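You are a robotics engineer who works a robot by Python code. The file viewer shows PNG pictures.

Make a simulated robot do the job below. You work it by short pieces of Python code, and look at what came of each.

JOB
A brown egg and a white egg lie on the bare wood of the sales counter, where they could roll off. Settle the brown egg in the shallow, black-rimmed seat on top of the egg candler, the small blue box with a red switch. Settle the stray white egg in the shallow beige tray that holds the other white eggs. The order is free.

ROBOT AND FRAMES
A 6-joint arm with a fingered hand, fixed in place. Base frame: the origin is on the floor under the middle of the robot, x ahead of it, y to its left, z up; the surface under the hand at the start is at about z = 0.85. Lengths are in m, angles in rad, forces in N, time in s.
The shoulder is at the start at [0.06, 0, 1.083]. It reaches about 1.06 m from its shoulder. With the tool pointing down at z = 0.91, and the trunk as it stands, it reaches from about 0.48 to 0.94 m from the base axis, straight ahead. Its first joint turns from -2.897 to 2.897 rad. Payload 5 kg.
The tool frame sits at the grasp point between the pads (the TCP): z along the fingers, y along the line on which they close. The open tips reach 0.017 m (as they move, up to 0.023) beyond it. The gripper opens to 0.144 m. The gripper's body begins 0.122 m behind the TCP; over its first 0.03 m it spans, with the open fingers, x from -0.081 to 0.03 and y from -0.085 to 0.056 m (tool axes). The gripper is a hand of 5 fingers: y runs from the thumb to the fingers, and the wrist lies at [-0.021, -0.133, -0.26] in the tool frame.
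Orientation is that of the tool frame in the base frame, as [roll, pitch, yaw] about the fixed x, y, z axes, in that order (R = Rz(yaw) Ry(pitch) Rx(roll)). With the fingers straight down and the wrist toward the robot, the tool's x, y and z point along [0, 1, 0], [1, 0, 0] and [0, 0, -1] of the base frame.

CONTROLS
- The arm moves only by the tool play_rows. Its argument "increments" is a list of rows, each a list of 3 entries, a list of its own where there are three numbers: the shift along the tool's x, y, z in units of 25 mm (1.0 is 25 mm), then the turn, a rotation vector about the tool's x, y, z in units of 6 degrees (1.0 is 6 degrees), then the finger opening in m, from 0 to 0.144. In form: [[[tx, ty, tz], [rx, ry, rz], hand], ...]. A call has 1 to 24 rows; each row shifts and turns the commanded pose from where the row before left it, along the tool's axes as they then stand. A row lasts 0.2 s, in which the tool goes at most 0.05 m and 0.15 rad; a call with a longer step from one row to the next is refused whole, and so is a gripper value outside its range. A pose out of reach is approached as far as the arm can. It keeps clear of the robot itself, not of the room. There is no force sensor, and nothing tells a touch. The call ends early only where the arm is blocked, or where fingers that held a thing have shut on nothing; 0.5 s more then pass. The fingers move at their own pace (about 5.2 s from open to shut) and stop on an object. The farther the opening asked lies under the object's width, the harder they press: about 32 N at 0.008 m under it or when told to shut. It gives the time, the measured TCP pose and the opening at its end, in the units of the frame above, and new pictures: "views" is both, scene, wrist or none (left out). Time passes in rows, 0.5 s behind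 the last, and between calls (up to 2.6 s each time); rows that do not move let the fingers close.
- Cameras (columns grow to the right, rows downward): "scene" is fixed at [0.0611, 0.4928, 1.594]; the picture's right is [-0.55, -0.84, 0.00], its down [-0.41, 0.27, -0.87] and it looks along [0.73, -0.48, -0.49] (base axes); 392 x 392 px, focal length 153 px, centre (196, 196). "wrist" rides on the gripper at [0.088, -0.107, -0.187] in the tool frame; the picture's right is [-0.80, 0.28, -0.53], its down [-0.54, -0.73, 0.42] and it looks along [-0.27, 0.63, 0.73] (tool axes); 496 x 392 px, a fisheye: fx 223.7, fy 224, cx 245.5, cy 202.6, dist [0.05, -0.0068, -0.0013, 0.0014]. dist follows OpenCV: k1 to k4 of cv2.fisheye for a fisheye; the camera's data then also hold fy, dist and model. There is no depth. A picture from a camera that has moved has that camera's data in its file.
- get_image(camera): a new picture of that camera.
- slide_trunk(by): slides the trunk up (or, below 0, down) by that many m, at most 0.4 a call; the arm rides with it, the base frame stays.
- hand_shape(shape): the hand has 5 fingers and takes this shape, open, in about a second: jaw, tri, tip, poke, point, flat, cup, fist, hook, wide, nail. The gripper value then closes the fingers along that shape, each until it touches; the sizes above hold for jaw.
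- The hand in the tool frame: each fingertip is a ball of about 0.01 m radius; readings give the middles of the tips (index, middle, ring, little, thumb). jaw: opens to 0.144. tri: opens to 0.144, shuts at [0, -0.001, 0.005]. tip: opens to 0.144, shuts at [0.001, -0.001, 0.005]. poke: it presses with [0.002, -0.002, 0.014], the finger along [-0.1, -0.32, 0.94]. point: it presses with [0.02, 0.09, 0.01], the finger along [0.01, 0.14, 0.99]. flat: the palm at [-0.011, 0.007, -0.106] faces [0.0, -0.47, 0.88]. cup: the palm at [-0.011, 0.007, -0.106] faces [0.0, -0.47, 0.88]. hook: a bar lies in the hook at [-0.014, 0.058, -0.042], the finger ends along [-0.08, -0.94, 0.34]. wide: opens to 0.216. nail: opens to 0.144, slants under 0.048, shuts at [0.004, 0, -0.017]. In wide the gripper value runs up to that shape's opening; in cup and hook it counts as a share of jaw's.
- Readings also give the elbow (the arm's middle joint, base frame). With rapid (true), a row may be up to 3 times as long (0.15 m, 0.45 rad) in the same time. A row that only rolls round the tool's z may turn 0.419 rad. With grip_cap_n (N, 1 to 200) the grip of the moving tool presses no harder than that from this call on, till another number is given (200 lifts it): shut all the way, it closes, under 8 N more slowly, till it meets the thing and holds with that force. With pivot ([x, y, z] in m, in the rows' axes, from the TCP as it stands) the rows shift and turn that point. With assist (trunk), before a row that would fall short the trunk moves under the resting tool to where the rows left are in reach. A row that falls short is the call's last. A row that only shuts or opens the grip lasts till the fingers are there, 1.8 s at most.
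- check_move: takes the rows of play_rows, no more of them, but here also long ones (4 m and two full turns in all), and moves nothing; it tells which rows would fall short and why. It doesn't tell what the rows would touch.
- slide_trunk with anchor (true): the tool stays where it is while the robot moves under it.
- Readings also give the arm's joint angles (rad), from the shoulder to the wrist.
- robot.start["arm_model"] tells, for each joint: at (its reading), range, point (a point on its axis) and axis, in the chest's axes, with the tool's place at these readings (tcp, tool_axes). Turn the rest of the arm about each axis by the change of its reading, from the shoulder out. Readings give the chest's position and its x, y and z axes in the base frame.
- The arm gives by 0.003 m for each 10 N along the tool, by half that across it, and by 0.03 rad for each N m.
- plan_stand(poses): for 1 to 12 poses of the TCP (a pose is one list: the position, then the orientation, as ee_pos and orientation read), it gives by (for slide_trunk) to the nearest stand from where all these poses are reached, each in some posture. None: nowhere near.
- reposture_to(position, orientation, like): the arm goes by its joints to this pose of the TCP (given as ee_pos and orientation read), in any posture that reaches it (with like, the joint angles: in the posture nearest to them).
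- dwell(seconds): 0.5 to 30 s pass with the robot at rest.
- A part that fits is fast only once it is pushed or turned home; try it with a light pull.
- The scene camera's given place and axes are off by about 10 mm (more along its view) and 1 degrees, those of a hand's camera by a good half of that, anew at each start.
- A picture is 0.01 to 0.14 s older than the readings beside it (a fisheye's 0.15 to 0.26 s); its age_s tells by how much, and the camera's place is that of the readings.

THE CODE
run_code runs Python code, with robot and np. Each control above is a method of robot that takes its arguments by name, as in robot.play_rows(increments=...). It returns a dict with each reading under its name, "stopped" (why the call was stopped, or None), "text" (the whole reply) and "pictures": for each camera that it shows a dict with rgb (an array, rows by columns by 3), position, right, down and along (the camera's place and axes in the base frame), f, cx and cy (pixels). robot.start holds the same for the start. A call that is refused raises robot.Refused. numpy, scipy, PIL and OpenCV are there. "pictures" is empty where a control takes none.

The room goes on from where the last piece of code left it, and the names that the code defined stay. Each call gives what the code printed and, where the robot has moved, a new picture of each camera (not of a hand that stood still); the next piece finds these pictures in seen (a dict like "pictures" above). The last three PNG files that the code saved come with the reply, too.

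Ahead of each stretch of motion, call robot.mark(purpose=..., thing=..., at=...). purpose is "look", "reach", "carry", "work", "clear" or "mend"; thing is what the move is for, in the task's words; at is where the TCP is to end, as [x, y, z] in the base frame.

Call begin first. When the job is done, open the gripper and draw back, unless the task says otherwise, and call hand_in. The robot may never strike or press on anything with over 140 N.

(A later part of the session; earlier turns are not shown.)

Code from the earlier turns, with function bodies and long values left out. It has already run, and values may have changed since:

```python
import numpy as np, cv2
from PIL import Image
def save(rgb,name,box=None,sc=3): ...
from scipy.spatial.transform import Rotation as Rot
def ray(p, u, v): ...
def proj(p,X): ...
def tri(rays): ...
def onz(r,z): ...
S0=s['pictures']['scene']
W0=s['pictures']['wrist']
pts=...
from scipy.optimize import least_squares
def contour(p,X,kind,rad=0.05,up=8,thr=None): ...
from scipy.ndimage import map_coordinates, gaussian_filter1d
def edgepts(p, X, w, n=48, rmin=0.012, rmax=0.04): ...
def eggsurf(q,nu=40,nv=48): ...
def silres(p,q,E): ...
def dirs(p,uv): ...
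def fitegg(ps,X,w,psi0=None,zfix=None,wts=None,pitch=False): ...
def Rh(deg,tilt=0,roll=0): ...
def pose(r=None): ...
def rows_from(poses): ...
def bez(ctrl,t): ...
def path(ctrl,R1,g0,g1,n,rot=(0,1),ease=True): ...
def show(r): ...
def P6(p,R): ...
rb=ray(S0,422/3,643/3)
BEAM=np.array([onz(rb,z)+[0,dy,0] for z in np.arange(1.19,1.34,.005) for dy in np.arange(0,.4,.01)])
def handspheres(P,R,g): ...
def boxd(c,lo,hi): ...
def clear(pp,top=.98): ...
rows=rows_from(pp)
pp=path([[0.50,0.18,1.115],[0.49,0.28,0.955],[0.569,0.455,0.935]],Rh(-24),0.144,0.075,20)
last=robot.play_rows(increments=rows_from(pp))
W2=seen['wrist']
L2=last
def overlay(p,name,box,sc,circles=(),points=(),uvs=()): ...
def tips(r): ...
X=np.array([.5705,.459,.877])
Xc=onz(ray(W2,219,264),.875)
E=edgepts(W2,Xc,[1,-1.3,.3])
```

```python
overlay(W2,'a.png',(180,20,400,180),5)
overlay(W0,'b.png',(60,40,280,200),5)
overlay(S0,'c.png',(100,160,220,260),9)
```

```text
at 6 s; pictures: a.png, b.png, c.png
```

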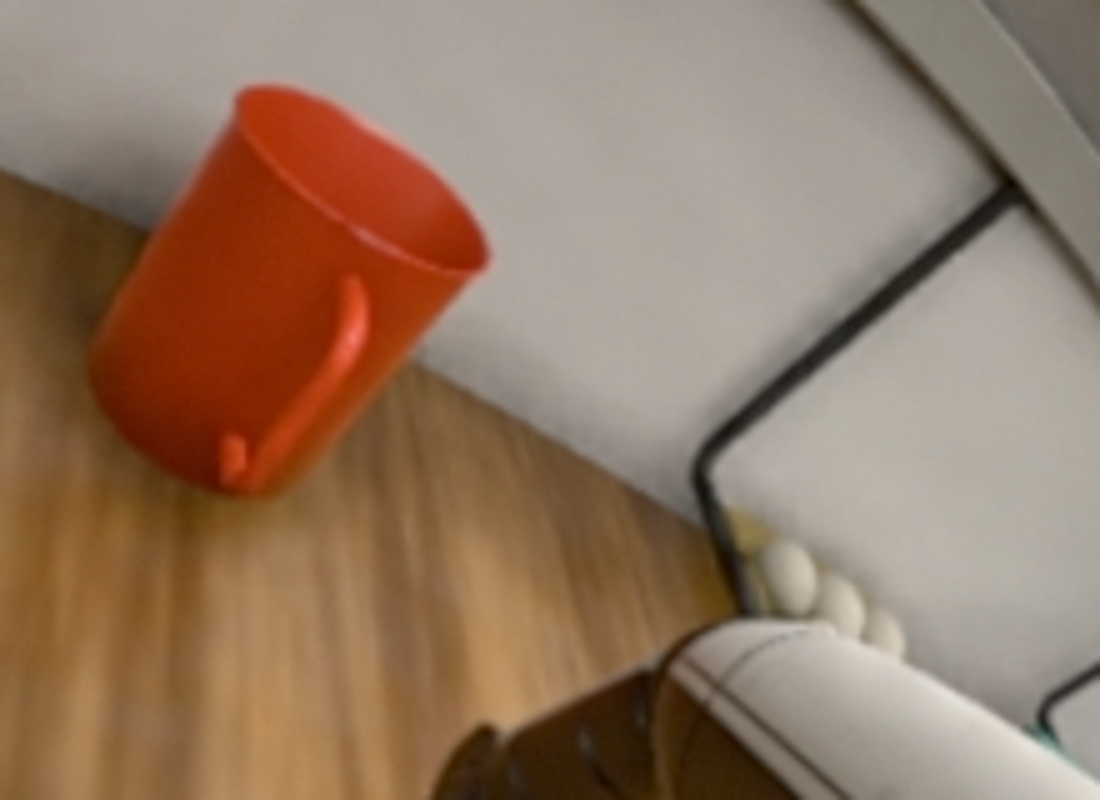

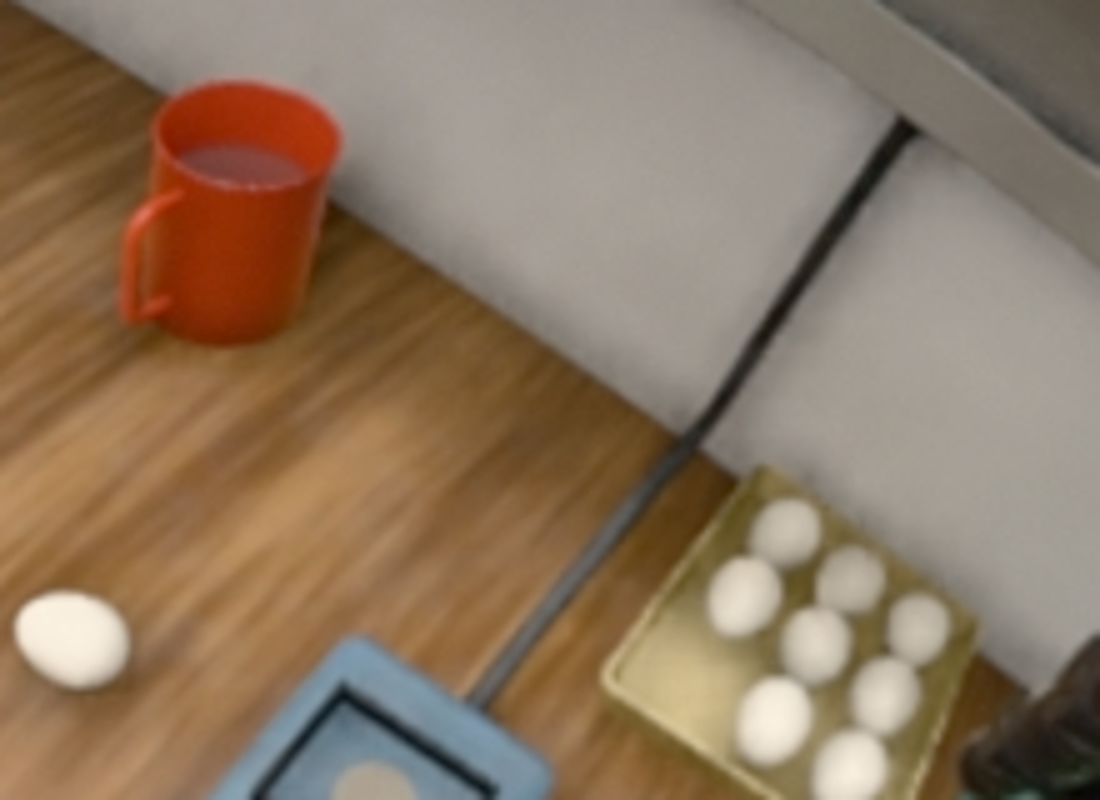

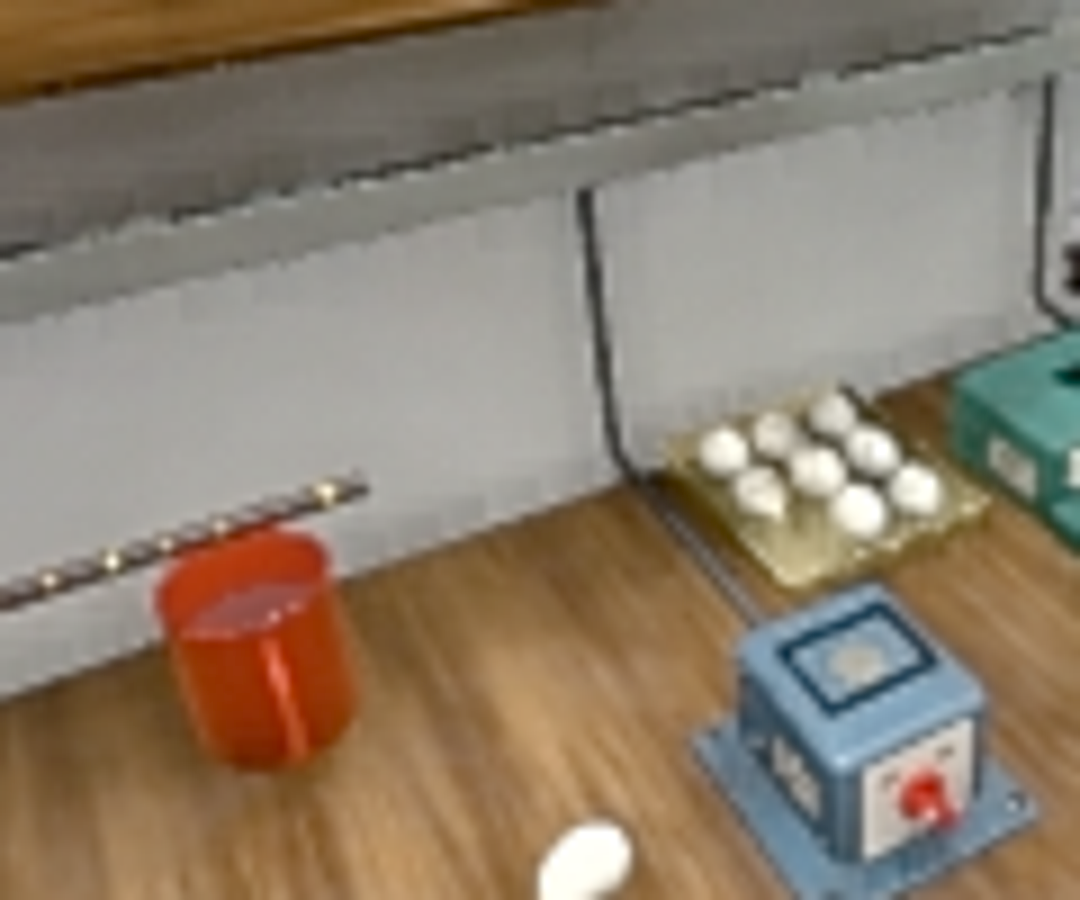

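```python
CAM={'S0':S0,'W0':W0,'W2':W2}
OBS=[]
def add(cam,org,sc,d,sig=.5):
    for k,v in d.items(): OBS.append((cam,k,np.array([org[0]+v[0]/sc,org[1]+v[1]/sc]),v[2] if len(v)>2 else sig))
add('S0',(110,170),7,{k:v[0] for k,v in pts.items() if not k.startswith('tray')})
add('W0',(0,100),4,{k:v[1] for k,v in pts.items() if not k.startswith('tray')})
add('S0',(100,160),9,{'mug':(244,583),'cabtop':(585,190),'e7':(776,434),'e8':(831,414),'cab2top':(1051,76)})
add('W0',(60,40),5,{'mug':(248,135),'cabtop':(908,124),'e7':(851,580),'e8':(919,629),'hup':(181,195,.8),'hlo':(167,303,.8)})
add('W2',(180,20),5,{'mug':(362,180,.8),'cabtop':(1015,189),'e5':(787,577),'e7':(835,607,.8),'e8':(879,639,1),'hup':(351,283,.8),'hlo':(232,441,.8)})
add('W2',(180,180),7,{'brown':(276,587),'white':(776,295,.8)})
add('W2',(0,0),1,{'cab2top':(434,132.5,1)})
FIX=[('W2',tips(L2)[0],np.array([180+483/7,180+228/7]),1.),('W2',tips(L2)[1],np.array([180+600/7,180+302/7]),1.),('W2',tips(L2)[4],np.array([180+356/7,180+810/7]),1.5)]
def corr(p,c):
    q=dict(p);M=np.stack([p['right'],p['down'],p['along']],1)
    q['position']=p['position']+M@c[:3];M=M@Rot.from_rotvec(c[3:6]).as_matrix()
    q['right'],q['down'],q['along']=M.T;return q
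LEVEL=[(['rimBL','rimBR','rimFR','rimFL'],.0005),(['screwFL','screwFR'],.0005),(['e%d'%i for i in range(1,9)],.001),(['brown','white'],.001)]
def BA(verbose=True):
    global cs,cw,PT
    names=sorted({o[1] for o in OBS if sum(x[1]==o[1] for x in OBS)>1}); wc=[c for c in CAM if c[0]=='W']
    X0=[tri([ray(CAM[o[0]],*o[2]) for o in OBS if o[1]==n])[0] for n in names]
    def f(x):
        cams={c:(corr(p,x[:6]) if c[0]=='S' else corr(p,x[6:12]+x[12+6*wc.index(c):18+6*wc.index(c)])) for c,p in CAM.items()}
        k=12+6*len(wc);P=dict(zip(names,x[k:].reshape(-1,3)))
        r=[x[:6]/[.007,.007,.012,.012,.012,.012],x[6:12]/[.004,.004,.006,.007,.007,.007],(x[12:k].reshape(-1,6)/[.0007,.0007,.0007,.002,.002,.002]).ravel()]
        for c,n,uv,sg in OBS:
            if n in P: r.append((proj(cams[c],P[n])[0]-uv)/sg)
        for c,X,uv,sg in FIX: r.append((proj(cams[c],X)[0]-uv)/sg)
        for g,sg in LEVEL:
            z=np.array([P[n][2] for n in g if n in P]); r.append((z-z.mean())/sg)
        return np.concatenate(r)
    r=least_squares(f,np.r_[np.zeros(12+6*len(wc)),np.ravel(X0)],loss='soft_l1',f_scale=1.5,x_scale=.01)
    k=12+6*len(wc);cs,cw=r.x[:6],r.x[6:12];PT=dict(zip(names,r.x[k:].reshape(-1,3)))
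    sd=np.sqrt(np.diag(np.linalg.inv(r.jac.T@r.jac)))
    print('cost',r.cost,len(r.fun)-len(r.x),'cs',cs,'cw',cw)
    if verbose:
        for n,d in zip(names,sd[k:].reshape(-1,3)): print(n,PT[n],d)
BA()
Es=[(corr(W2,cw),[1,-1.3,.3]),(corr(W0,cw),[1,-.6,.8]),(corr(S0,cs),[1,-.6,.8])]
def fit2(Es,X,psi):
    D=[(p,dirs(p,edgepts(p,X,w))) for p,w in Es]
    r=least_squares(lambda q:np.concatenate([silres(p,q,E) for p,E in D]+[[(q[6]-.1)*15,q[7]*5]]),list(X)+[np.radians(psi),.029,.022,.1,0],loss='soft_l1',f_scale=.3,x_scale=[.01,.01,.01,1,.01,.01,.3,1])
    print(r.x,np.degrees(r.x[3]),r.cost);return r.x
qb=fit2(Es,PT['brown'],66)
qw=fit2([(corr(W0,cw),[0,.3,1]),(corr(S0,cs),[0,.3,1])],PT['white'],106)
```

```text
cost 4.7289578886177495 58 cs [ 0.0036  0.0026  0.0045 -0.0027 -0.0087  0.002 ] cw [-0.0006 -0.0021 -0.0006 -0.0035 -0.0031 -0.004 ]
brown [0.5677 0.4597 0.8752] [0.0015 0.0022 0.0032]
cab2top [ 1.0391 -0.3505  1.1478] [0.0097 0.0115 0.006 ]
cabtop [1.0349 0.1315 1.1482] [0.0034 0.0028 0.0039]
e1 [ 0.8525 -0.0103  0.8842] [0.0034 0.003  0.0043]
e2 [ 0.8522 -0.0657  0.8842] [0.0036 0.0032 0.0043]
e3 [0.9219 0.0454 0.8841] [0.0037 0.003  0.0043]
e4 [ 0.9243 -0.0091  0.8842] [0.0039 0.0031 0.0043]
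e5 [0.9938 0.0458 0.8842] [0.0035 0.0031 0.0042]
e6 [ 0.9223 -0.0655  0.8842] [0.004  0.0033 0.0043]
e7 [ 0.9933 -0.0089  0.8842] [0.0039 0.0033 0.0043]
e8 [ 0.9933 -0.0669  0.8841] [0.0042 0.0034 0.0043]
hlo [0.8536 0.4509 0.8844] [0.0036 0.0026 0.0042]
hup [0.8546 0.4497 0.9652] [0.0033 0.0025 0.0037]
mug [0.9077 0.4511 0.9815] [0.0029 0.0025 0.0037]
rimBL [0.6648 0.1725 0.9663] [0.0028 0.0024 0.0043]
rimBR [0.6643 0.0919 0.9663] [0.0029 0.0023 0.0043]
rimFL [0.599  0.1714 0.9663] [0.0024 0.0024 0.0043]
rimFR [0.5985 0.0913 0.9663] [0.0025 0.0022 0.0043]
screwFL [0.5487 0.2054 0.861 ] [0.0025 0.0027 0.0053]
screwFR [0.5504 0.0609 0.8611] [0.0027 0.0026 0.0053]
seat [0.6304 0.1322 0.9623] [0.0033 0.0024 0.0059]
white [0.6483 0.3236 0.8751] [0.002  0.0025 0.0031]
[ 0.5677  0.4617  0.8765  1.1825  0.0274  0.0209  0.1125 -0.0029] 67.7514665700721 7.640667390288521
[ 0.6482  0.324   0.8764  1.8598  0.0306  0.0217  0.1045 -0.0082] 106.55588865731335 0.8690007676961999
at 6 s; pictures: none, as the robot has not moved
```

```python
G=np.array([0.567,0.4595,0.878])
pp=path([G],Rh(-23),0.075,0.058,6)
rows=rows_from(pp)+[[[0,0,0],[0,0,0],0.0]]
robot.mark(purpose='reach',thing='brown egg',at=list(G))
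last=robot.play_rows(increments=rows,grip_cap_n=6); show(last); print(last['text'])
```

```text
{'stopped': None, 't': 9.1, 'ee_pos': [0.5672, 0.4597, 0.8782], 'orientation': [-3.137, -0.003, 1.164], 'finger_gap': 0.035, 'fingertips': [[0.0118, 0.0264, 0.0057], [-0.012, 0.0289, 0.0041], [-0.0347, -0.0101, -0.085], [-0.0509, -0.0112, -0.0942], [0.0, -0.0301, 0.0039]], 'joint angles': [-0.915, 0.679, 0.0, 1.477, -1.087, 1.131, 1.468]}
t: 9.1
ee_pos: [0.5672, 0.4597, 0.8782]
orientation: [-3.137, -0.003, 1.164]
finger_gap: 0.035
shape: tri
fingertips: [[0.0118, 0.0264, 0.0057], [-0.012, 0.0289, 0.0041], [-0.0347, -0.0101, -0.085], [-0.0509, -0.0112, -0.0942], [0.0, -0.0301, 0.0039]]
joint angles: [-0.915, 0.679, 0.0, 1.477, -1.087, 1.131, 1.468]
elbow: [0.214, 0.2012, 1.3367]
joints allow a turn about the tool's z of: [1.047, -0.873]
trunk travel left (down, up): [-0.492, 0.098]
chest position: [0.0024, 0.0023, 1.0823]
chest axes: [[1.0, 0.0, -0.0009], [0.0, 1.0, -0.0019], [0.0009, 0.0019, 1.0]]
at 9 s; pictures: scene, wrist
```

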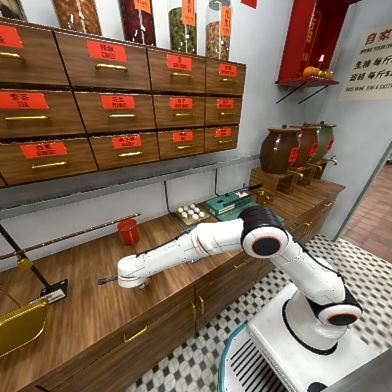

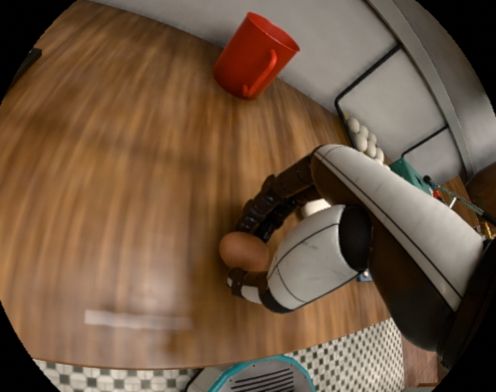

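```python
W3=seen['wrist'];L3=last
def outline(p,q):
    from scipy.spatial import ConvexHull
    uv=proj(p,eggsurf(q));return uv[ConvexHull(uv).vertices]
w=corr(W3,cw)
overlay(w,'a.png',(195,195,305,315),8,circles=[(t,.01) for t in tips(last)],uvs=outline(w,qb))
r=robot.get_image(camera='wrist');print(r['text'])
```

```text
taken
at 9 s; pictures: a.png
```

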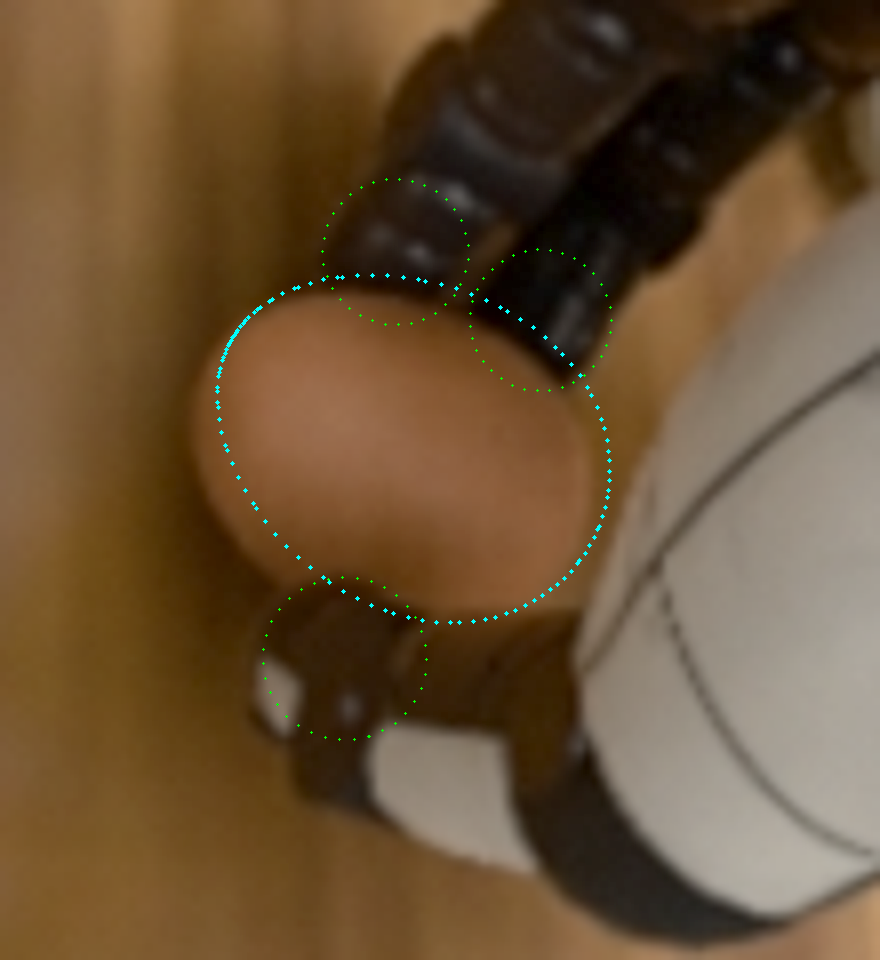

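```python
W3=r['pictures']['wrist'];w=corr(W3,cw)
print({k:v for k,v in r.items() if k not in('pictures',)})
def inhand(w,L,q0,wt,keep):
    P,R=pose(L)
    Xc=onz(ray(w,*q0[8:10]),q0[2])
    E=edgepts(w,Xc,wt,n=72,rmin=.016,rmax=.036);E=np.array([e for e in E if keep(e)]);D=dirs(w,E)
    T=[tips(L)[i] for i in (0,1,4)]
    def f(q):
        S=eggsurf(q,80,96)
        return np.r_[silres(w,q,D)/2,[(np.linalg.norm(S-t,axis=1).min()-.009)/.001 for t in T],(q[4]-q0[4])/.001,(q[5]-q0[5])/.0004,(q[6]-.1)/.03,q[7]/.1]
    rr=least_squares(f,np.r_[Xc,q0[3:8]],loss='soft_l1',f_scale=.5,x_scale=[.01,.01,.01,1,.01,.01,.3,1],diff_step=None)
    q=rr.x;print(q,np.degrees(q[3]),'tool',R.T@(q[:3]-P),rr.fun[-7:]);return q,E
q,E=inhand(w,L3,np.r_[qb,244,252],[1,-1.3,.3],lambda e:e[1]<264 and e[0]<268)
overlay(w,'a.png',(195,195,305,315),8,circles=[(t,.01) for t in tips(last)],uvs=outline(w,q),points=[onz(ray(w,*e),.87) for e in E])
```

```text
{'stopped': None, 'text': 'taken', 'taken': ''}
[ 0.5672  0.4612  0.8704  1.2699  0.0277  0.0209  0.0982 -0.0019] 72.76144822781382 tool [ 0.0013 -0.0006  0.0079] [-0.8242  0.4459 -0.0497  0.3729  0.0913 -0.0615 -0.0193]
at 9 s; pictures: a.png
```

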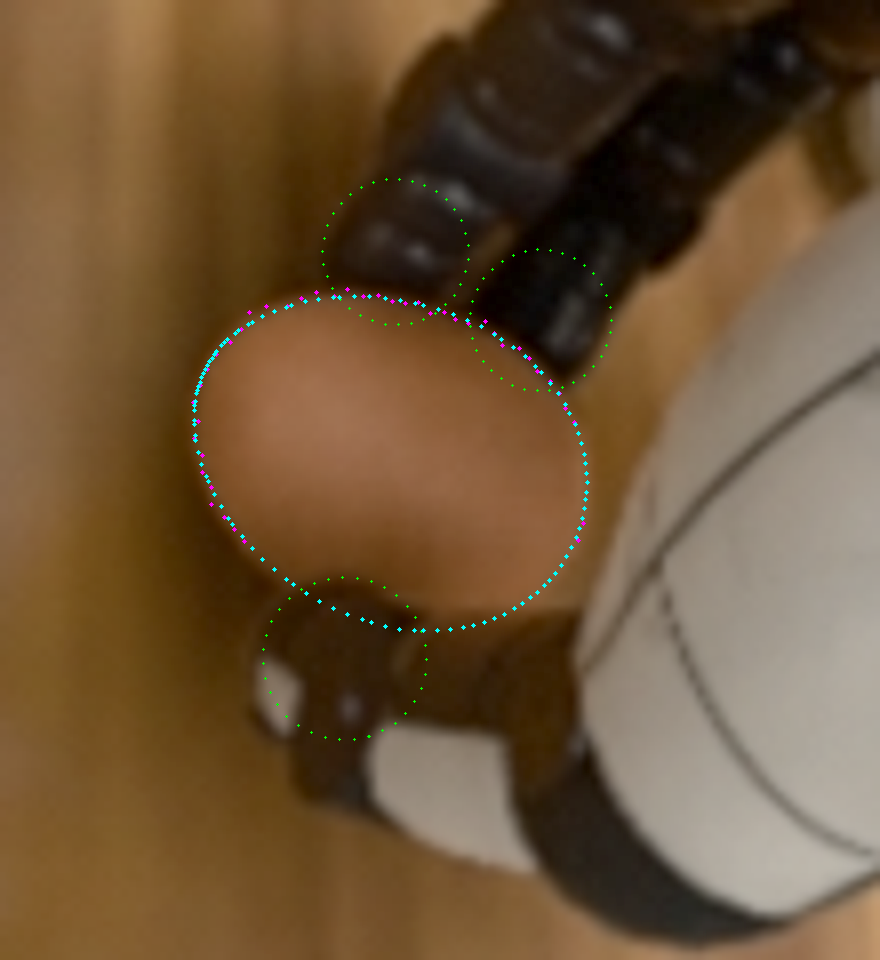

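```python
qb3=q
robot.mark(purpose='carry',thing='brown egg',at=[0.631,0.131,0.987])
P,R=pose()
pp=[(P+[0,0,.004],R,0),(P+[0,0,.012],R,0),(P+[-.001,-.002,.022],R,0)]
last=robot.play_rows(increments=rows_from(pp),views='wrist'); show(last)
W4=last['pictures']['wrist'];L4=last;w=corr(W4,cw)
q0=qb3.copy();q0[2]+=.022
q,E=inhand(w,L4,np.r_[q0,244,252],[1,-1.3,.3],lambda e:e[1]<264 and e[0]<268)
overlay(w,'a.png',(195,195,305,315),8,circles=[(t,.01) for t in tips(last)],uvs=outline(corr(W3,cw),qb3))
```

```text
{'stopped': None, 't': 10.2, 'ee_pos': [0.5655, 0.4568, 0.8992], 'orientation': [-3.137, -0.003, 1.164], 'finger_gap': 0.0342, 'fingertips': [[0.0124, 0.0252, 0.0057], [-0.012, 0.0281, 0.005], [-0.0352, -0.0061, -0.0929], [-0.0518, -0.0082, -0.1005], [0.0004, -0.0291, 0.0042]], 'joint angles': [-0.915, 0.642, 0.0, 1.477, -1.08, 1.162, 1.428]}
[0.5646 0.4564 0.889  1.2662 0.0277 0.0209 0.0979 0.0059] 72.54958013762615 tool [-0.0008 -0.0006  0.0102] [-0.6525 -0.4556 -0.6054 -0.074  -0.1062 -0.0711  0.0595]
at 10 s; pictures: scene, wrist, a.png
```

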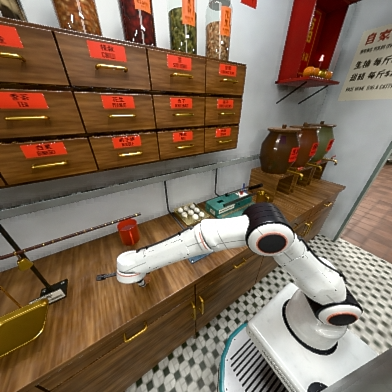

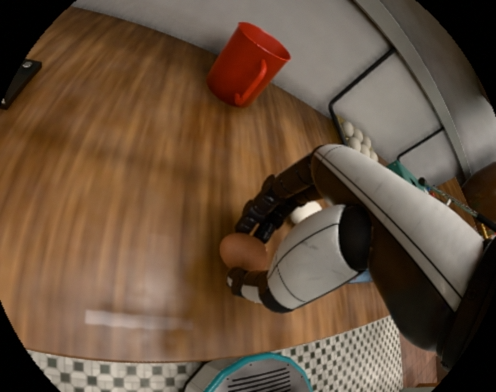

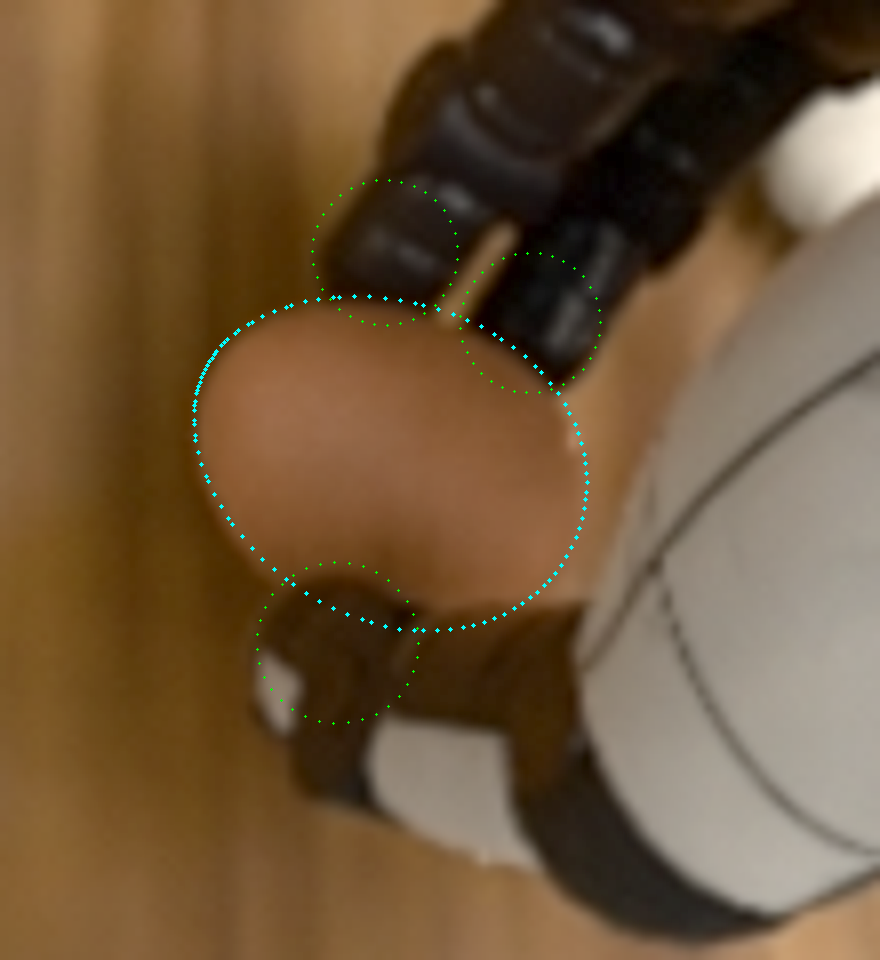

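```python
def topedge(W):
    img=np.asarray(W['rgb']).astype(float)[:,:,0];out=[]
    for u in (241,243,245,258,260):
        v=np.arange(226,246,.05);val=map_coordinates(img,[v,np.full_like(v,u)],order=3);out.append(v[np.argmax(gaussian_filter1d(val,10,order=1))])
    return np.round(out,2)
print(topedge(W3),topedge(W4),topedge(seen['wrist']))
for i in range(4):
    r=robot.get_image(camera='wrist');print(topedge(r['pictures']['wrist']))
```

```text
[231.4  231.45 232.   237.3  238.6 ] [232.55 232.7  233.   238.45 240.1 ] [232.5  232.65 233.1  238.5  240.05]
[232.6  232.7  233.05 238.35 239.95]
[232.5  232.7  233.05 238.45 240.15]
[232.5  232.6  233.   238.65 240.25]
[232.5  232.65 233.   238.5  240.1 ]
at 10 s; pictures: none, as the robot has not moved
```

```python
last=robot.dwell(seconds=1.0);show(last)
r=robot.get_image(camera='wrist');print(topedge(r['pictures']['wrist']))
pp=path([[0.545,0.36,0.955],[0.565,0.265,1.05],[0.629,0.135,1.022]],Rh(-5),0,0,20)
clear(pp,top=.968)
rows=rows_from(pp); print(max(np.linalg.norm(r[0])*.025 for r in rows))
print(robot.check_move(increments=rows)['text'])
```

```text
{'stopped': None, 't': 11.2, 'ee_pos': [0.5655, 0.4567, 0.899], 'orientation': [-3.137, -0.003, 1.164], 'finger_gap': 0.0341, 'fingertips': [[0.0136, 0.0259, 0.0055], [-0.012, 0.0281, 0.005], [-0.0352, -0.0061, -0.0929], [-0.0518, -0.0082, -0.1005], [0.0004, -0.0291, 0.0042]], 'joint angles': [-0.915, 0.644, 0.0, 1.477, -1.08, 1.162, 1.428]}
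[232.8  232.75 233.8  239.   240.7 ]
[0.565  0.4544 0.9003] 0.0 beam 0.086 candler 0.166 white 0.097 brown -0.022
[0.5638 0.448  0.9042] 0.0 beam 0.084 candler 0.160 white 0.094 brown -0.019
[0.562  0.4378 0.9104] 0.0 beam 0.080 candler 0.151 white 0.090 brown -0.011
[0.5602 0.4245 0.9189] 0.0 beam 0.074 candler 0.139 white 0.085 brown 0.003
[0.5587 0.4085 0.9294] 0.0 beam 0.066 candler 0.126 white 0.079 brown 0.021
[0.5578 0.3903 0.9415] 0.0 beam 0.057 candler 0.114 white 0.074 brown 0.042
[0.558  0.3701 0.9549] 0.0 beam 0.051 candler 0.103 white 0.073 brown 0.066
[0.5595 0.3485 0.9688] 0.0 beam 0.050 candler 0.095 white 0.076 brown 0.091
[0.5625 0.3255 0.9826] 0.0 beam 0.056 candler 0.091 white 0.080 brown 0.118
[0.5669 0.3017 0.9954] 0.0 beam 0.069 candler 0.078 white 0.088 brown 0.144
[0.5729 0.2773 1.0066] 0.0 beam 0.068 candler 0.058 white 0.098 brown 0.170
[0.5801 0.253  1.0155] 0.0 beam 0.070 candler 0.044 white 0.110 brown 0.196
[0.5882 0.2293 1.0219] 0.0 beam 0.080 candler 0.036 white 0.123 brown 0.220
[0.5967 0.207  1.0256] 0.0 beam 0.095 candler 0.038 white 0.135 brown 0.241
[0.6051 0.1868 1.027 ] 0.0 beam 0.110 candler 0.039 white 0.147 brown 0.260
[0.6128 0.1692 1.0267] 0.0 beam 0.126 candler 0.039 white 0.157 brown 0.277
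[0.6194 0.1549 1.0254] 0.0 beam 0.139 candler 0.037 white 0.166 brown 0.290
[0.6246 0.1441 1.0238] 0.0 beam 0.149 candler 0.036 white 0.173 brown 0.299
[0.6278 0.1373 1.0225] 0.0 beam 0.155 candler 0.034 white 0.177 brown 0.306
[0.629 0.135 1.022] 0.0 beam 0.158 candler 0.034 white 0.178 brown 0.308
0.027455862957543705
every row is in reach
fingertips at the last pose, as now bent (base frame): [[0.655, 0.146, 1.017], [0.656, 0.121, 1.018], [0.62, 0.101, 1.116], [0.617, 0.084, 1.123], [0.6, 0.138, 1.019]]
at 11 s; pictures: scene, wrist
```

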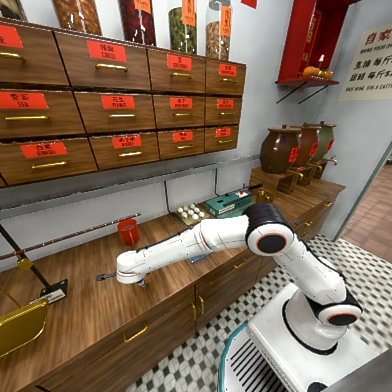

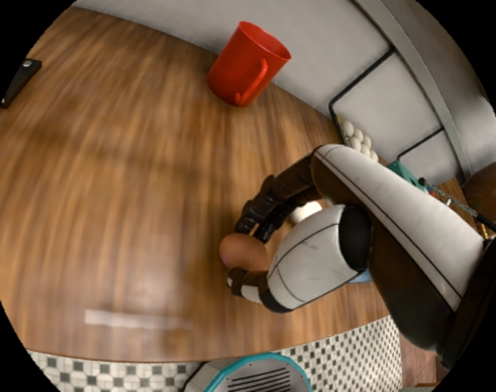

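```python
W5=seen['wrist'];L5=last;print(topedge(W5))
w=corr(W5,cw)
q,E=inhand(w,L5,np.r_[q0,244,252],[1,-1.3,.3],lambda e:e[1]<264 and e[0]<268)
ims=[]
for W in (W3,W4,W5):
    overlay(corr(W,cw),'t.png',(212,212,278,295),7,uvs=outline(corr(W3,cw),qb3));ims.append(np.array(Image.open('t.png')))
import os;os.remove('t.png')
Image.fromarray(np.hstack(ims)).save('a.png')
d=(np.asarray(W5['rgb']).astype(float)-np.asarray(W4['rgb']).astype(float))*4+128
save(np.clip(d,0,255),'b.png',(195,175,325,315),6)
```

```text
[232.8  232.9  233.65 238.8  240.75]
[ 0.565   0.4566  0.8881  1.3184  0.0274  0.021   0.0935 -0.0095] 75.5364204396994 tool [-0.0004 -0.0003  0.0109] [ 0.1981 -0.7908 -0.2605 -0.3     0.101  -0.2183 -0.0953]
at 11 s; pictures: a.png, b.png
```

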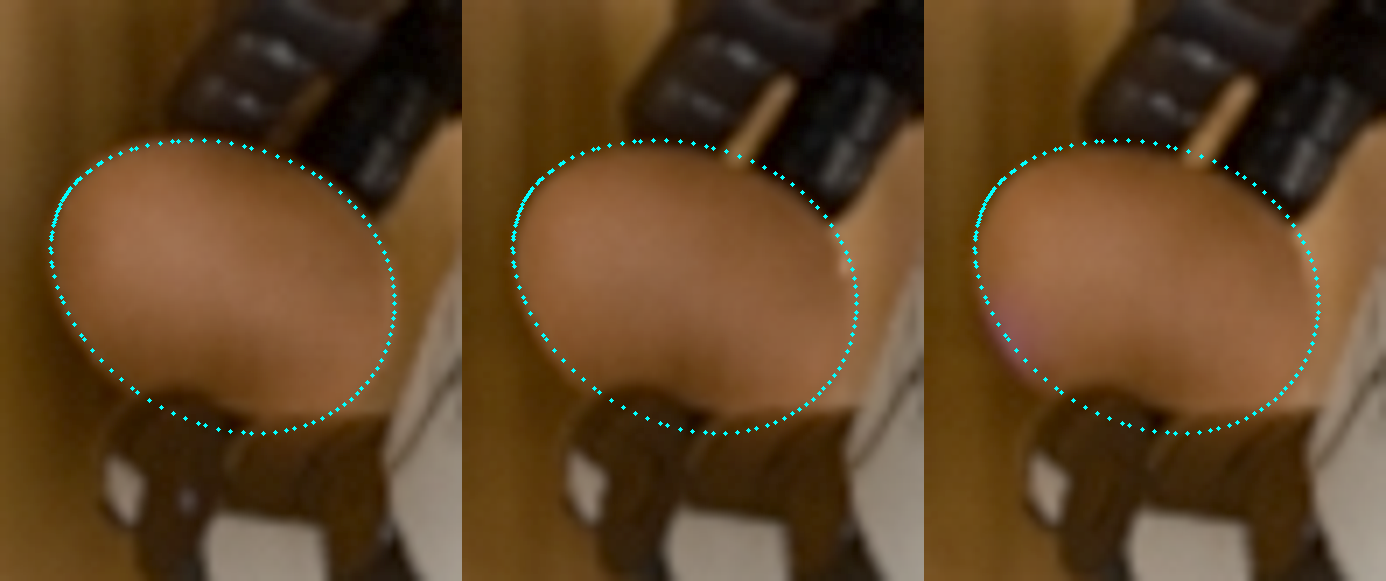

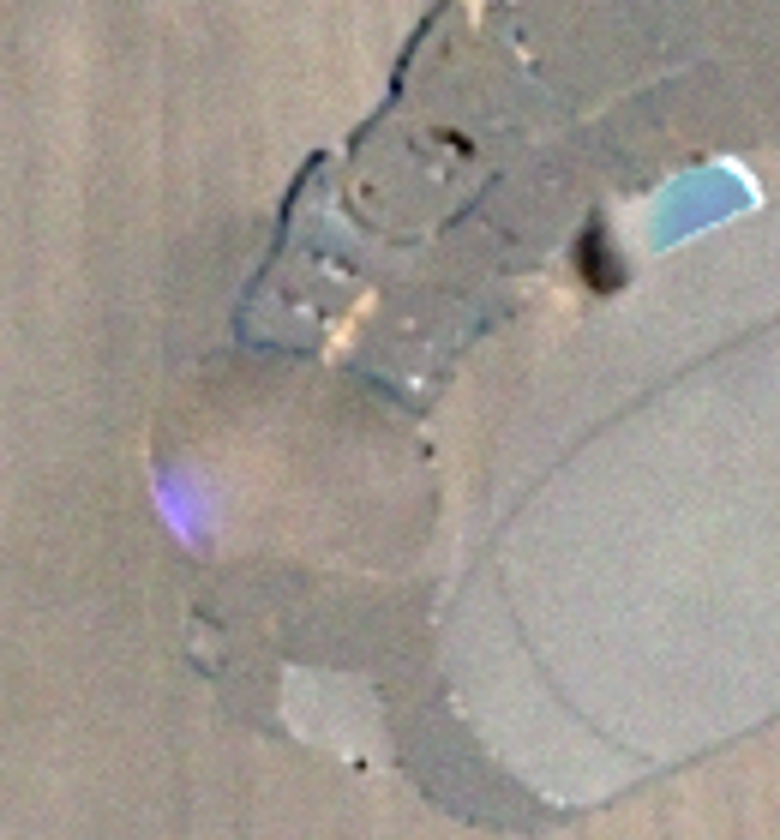

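```python
last=robot.dwell(seconds=1.5);show(last)
W6=robot.get_image(camera='wrist')['pictures']['wrist'];L6=last;print(topedge(W6))
q,E=inhand(corr(W6,cw),L6,np.r_[q0,244,252],[1,-1.3,.3],lambda e:e[1]<264 and e[0]<268)
d=(np.asarray(W6['rgb']).astype(float)-np.asarray(W5['rgb']).astype(float))*4+128
save(np.clip(d,0,255),'b.png',(195,175,325,315),6)
```

```text
{'stopped': None, 't': 12.7, 'ee_pos': [0.5655, 0.4568, 0.899], 'orientation': [-3.137, -0.003, 1.164], 'finger_gap': 0.0341, 'fingertips': [[0.0136, 0.0259, 0.0055], [-0.012, 0.0281, 0.005], [-0.0352, -0.0061, -0.0929], [-0.0518, -0.0082, -0.1005], [0.0004, -0.0291, 0.0042]], 'joint angles': [-0.915, 0.644, 0.0, 1.477, -1.08, 1.162, 1.428]}
[232.8  232.85 233.85 238.95 240.6 ]
[ 0.565   0.4566  0.8879  1.3009  0.0274  0.021   0.0938 -0.0111] 74.53659870362851 tool [-0.0004 -0.0003  0.0111] [ 0.2232 -0.6264 -0.2331 -0.3189  0.1303 -0.2063 -0.1111]
at 13 s; pictures: scene, wrist, b.png
```

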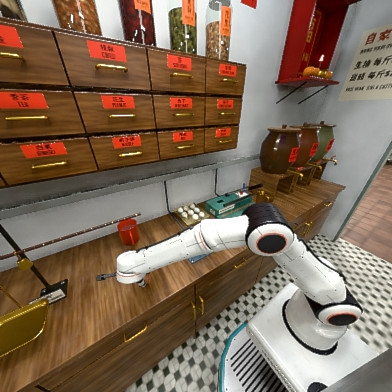

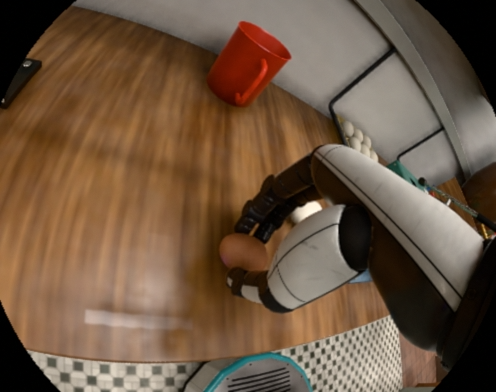

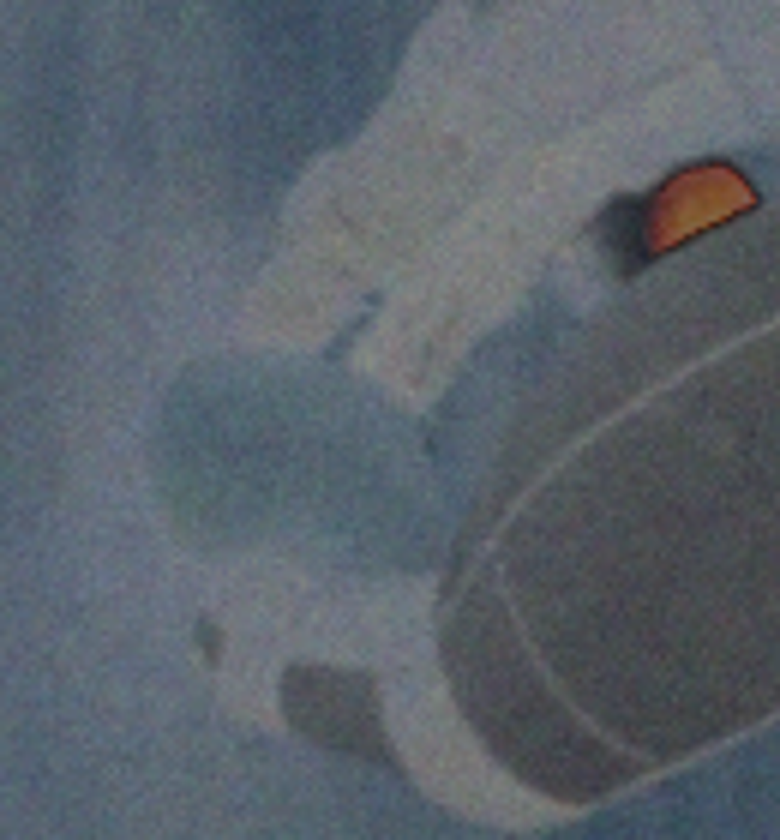

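```python
qb6=q
robot.mark(purpose='carry',thing='brown egg',at=[0.631,0.131,0.989])
pp=path([[0.545,0.36,0.955],[0.565,0.265,1.05],[0.630,0.133,1.02]],Rh(-7),0,0,18)
last=robot.play_rows(increments=rows_from(pp)); show(last)
W7=robot.get_image(camera='wrist')['pictures']['wrist'];L7=last;print(topedge(W7))
w=corr(W7,cw)
overlay(w,'a.png',(150,190,310,350),6,points=[PT[k] for k in ('rimBL','rimBR','rimFL','rimFR','seat','screwFL','screwFR')])
```

```text
{'stopped': None, 't': 16.8, 'ee_pos': [0.63, 0.1337, 1.0211], 'orientation': [3.137, 0.001, 1.445], 'finger_gap': 0.034, 'fingertips': [[0.0136, 0.0259, 0.0055], [-0.012, 0.0281, 0.005], [-0.0352, -0.0061, -0.0929], [-0.0518, -0.0082, -0.1005], [0.0004, -0.0291, 0.0042]], 'joint angles': [-0.29, 0.082, 0.0, 1.958, -0.653, 0.634, 0.602]}
[232.75 232.75 233.6  238.8  240.6 ]
at 17 s; pictures: scene, wrist, a.png
```

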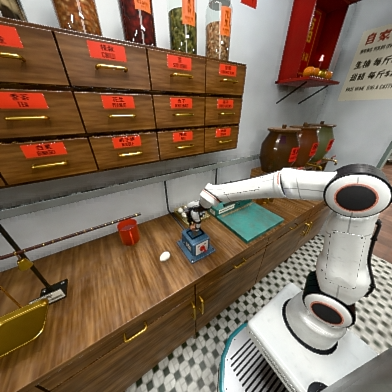

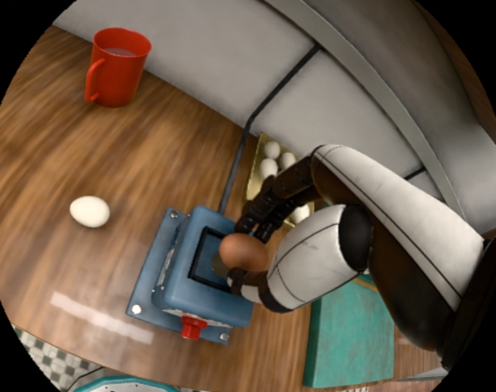

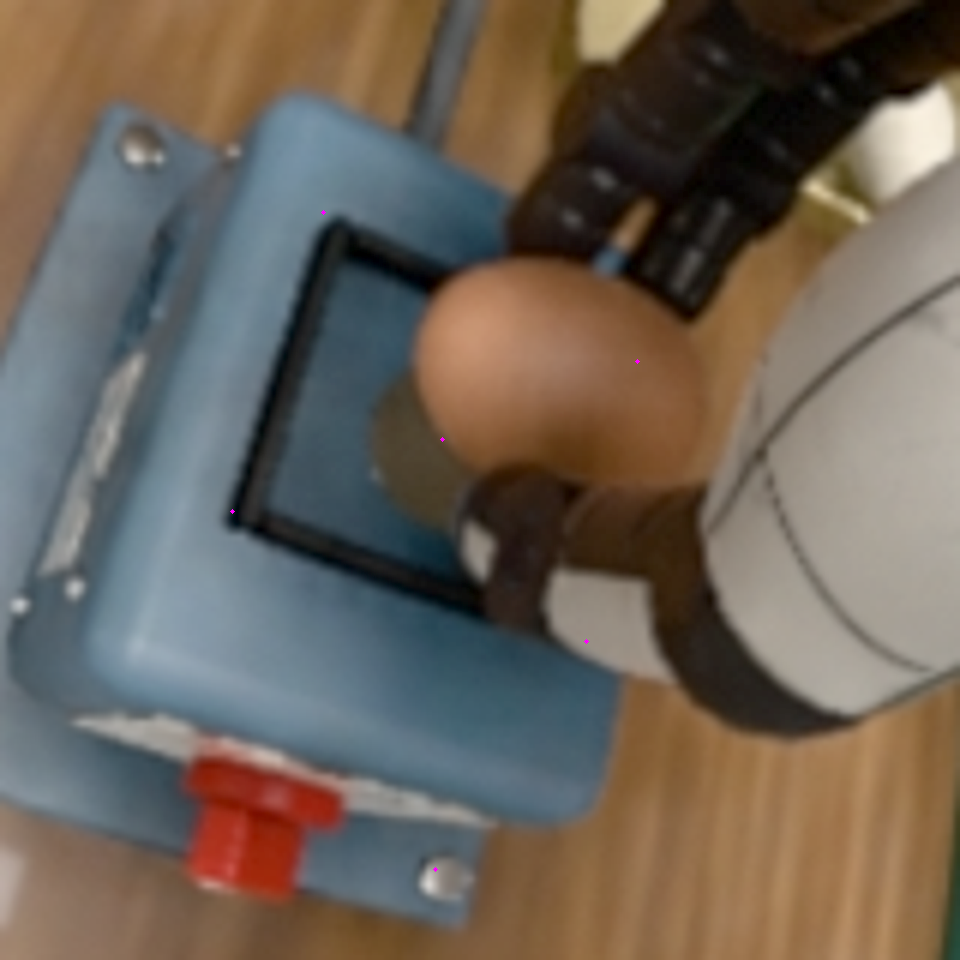

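```python
overlay(W7,'a.png',(60,10,340,240),4)
overlay(W7,'b.png',(115,200,265,350),7)
overlay(W0,'c.png',(75,160,185,275),9)
```

```text
at 17 s; pictures: a.png, b.png, c.png
```

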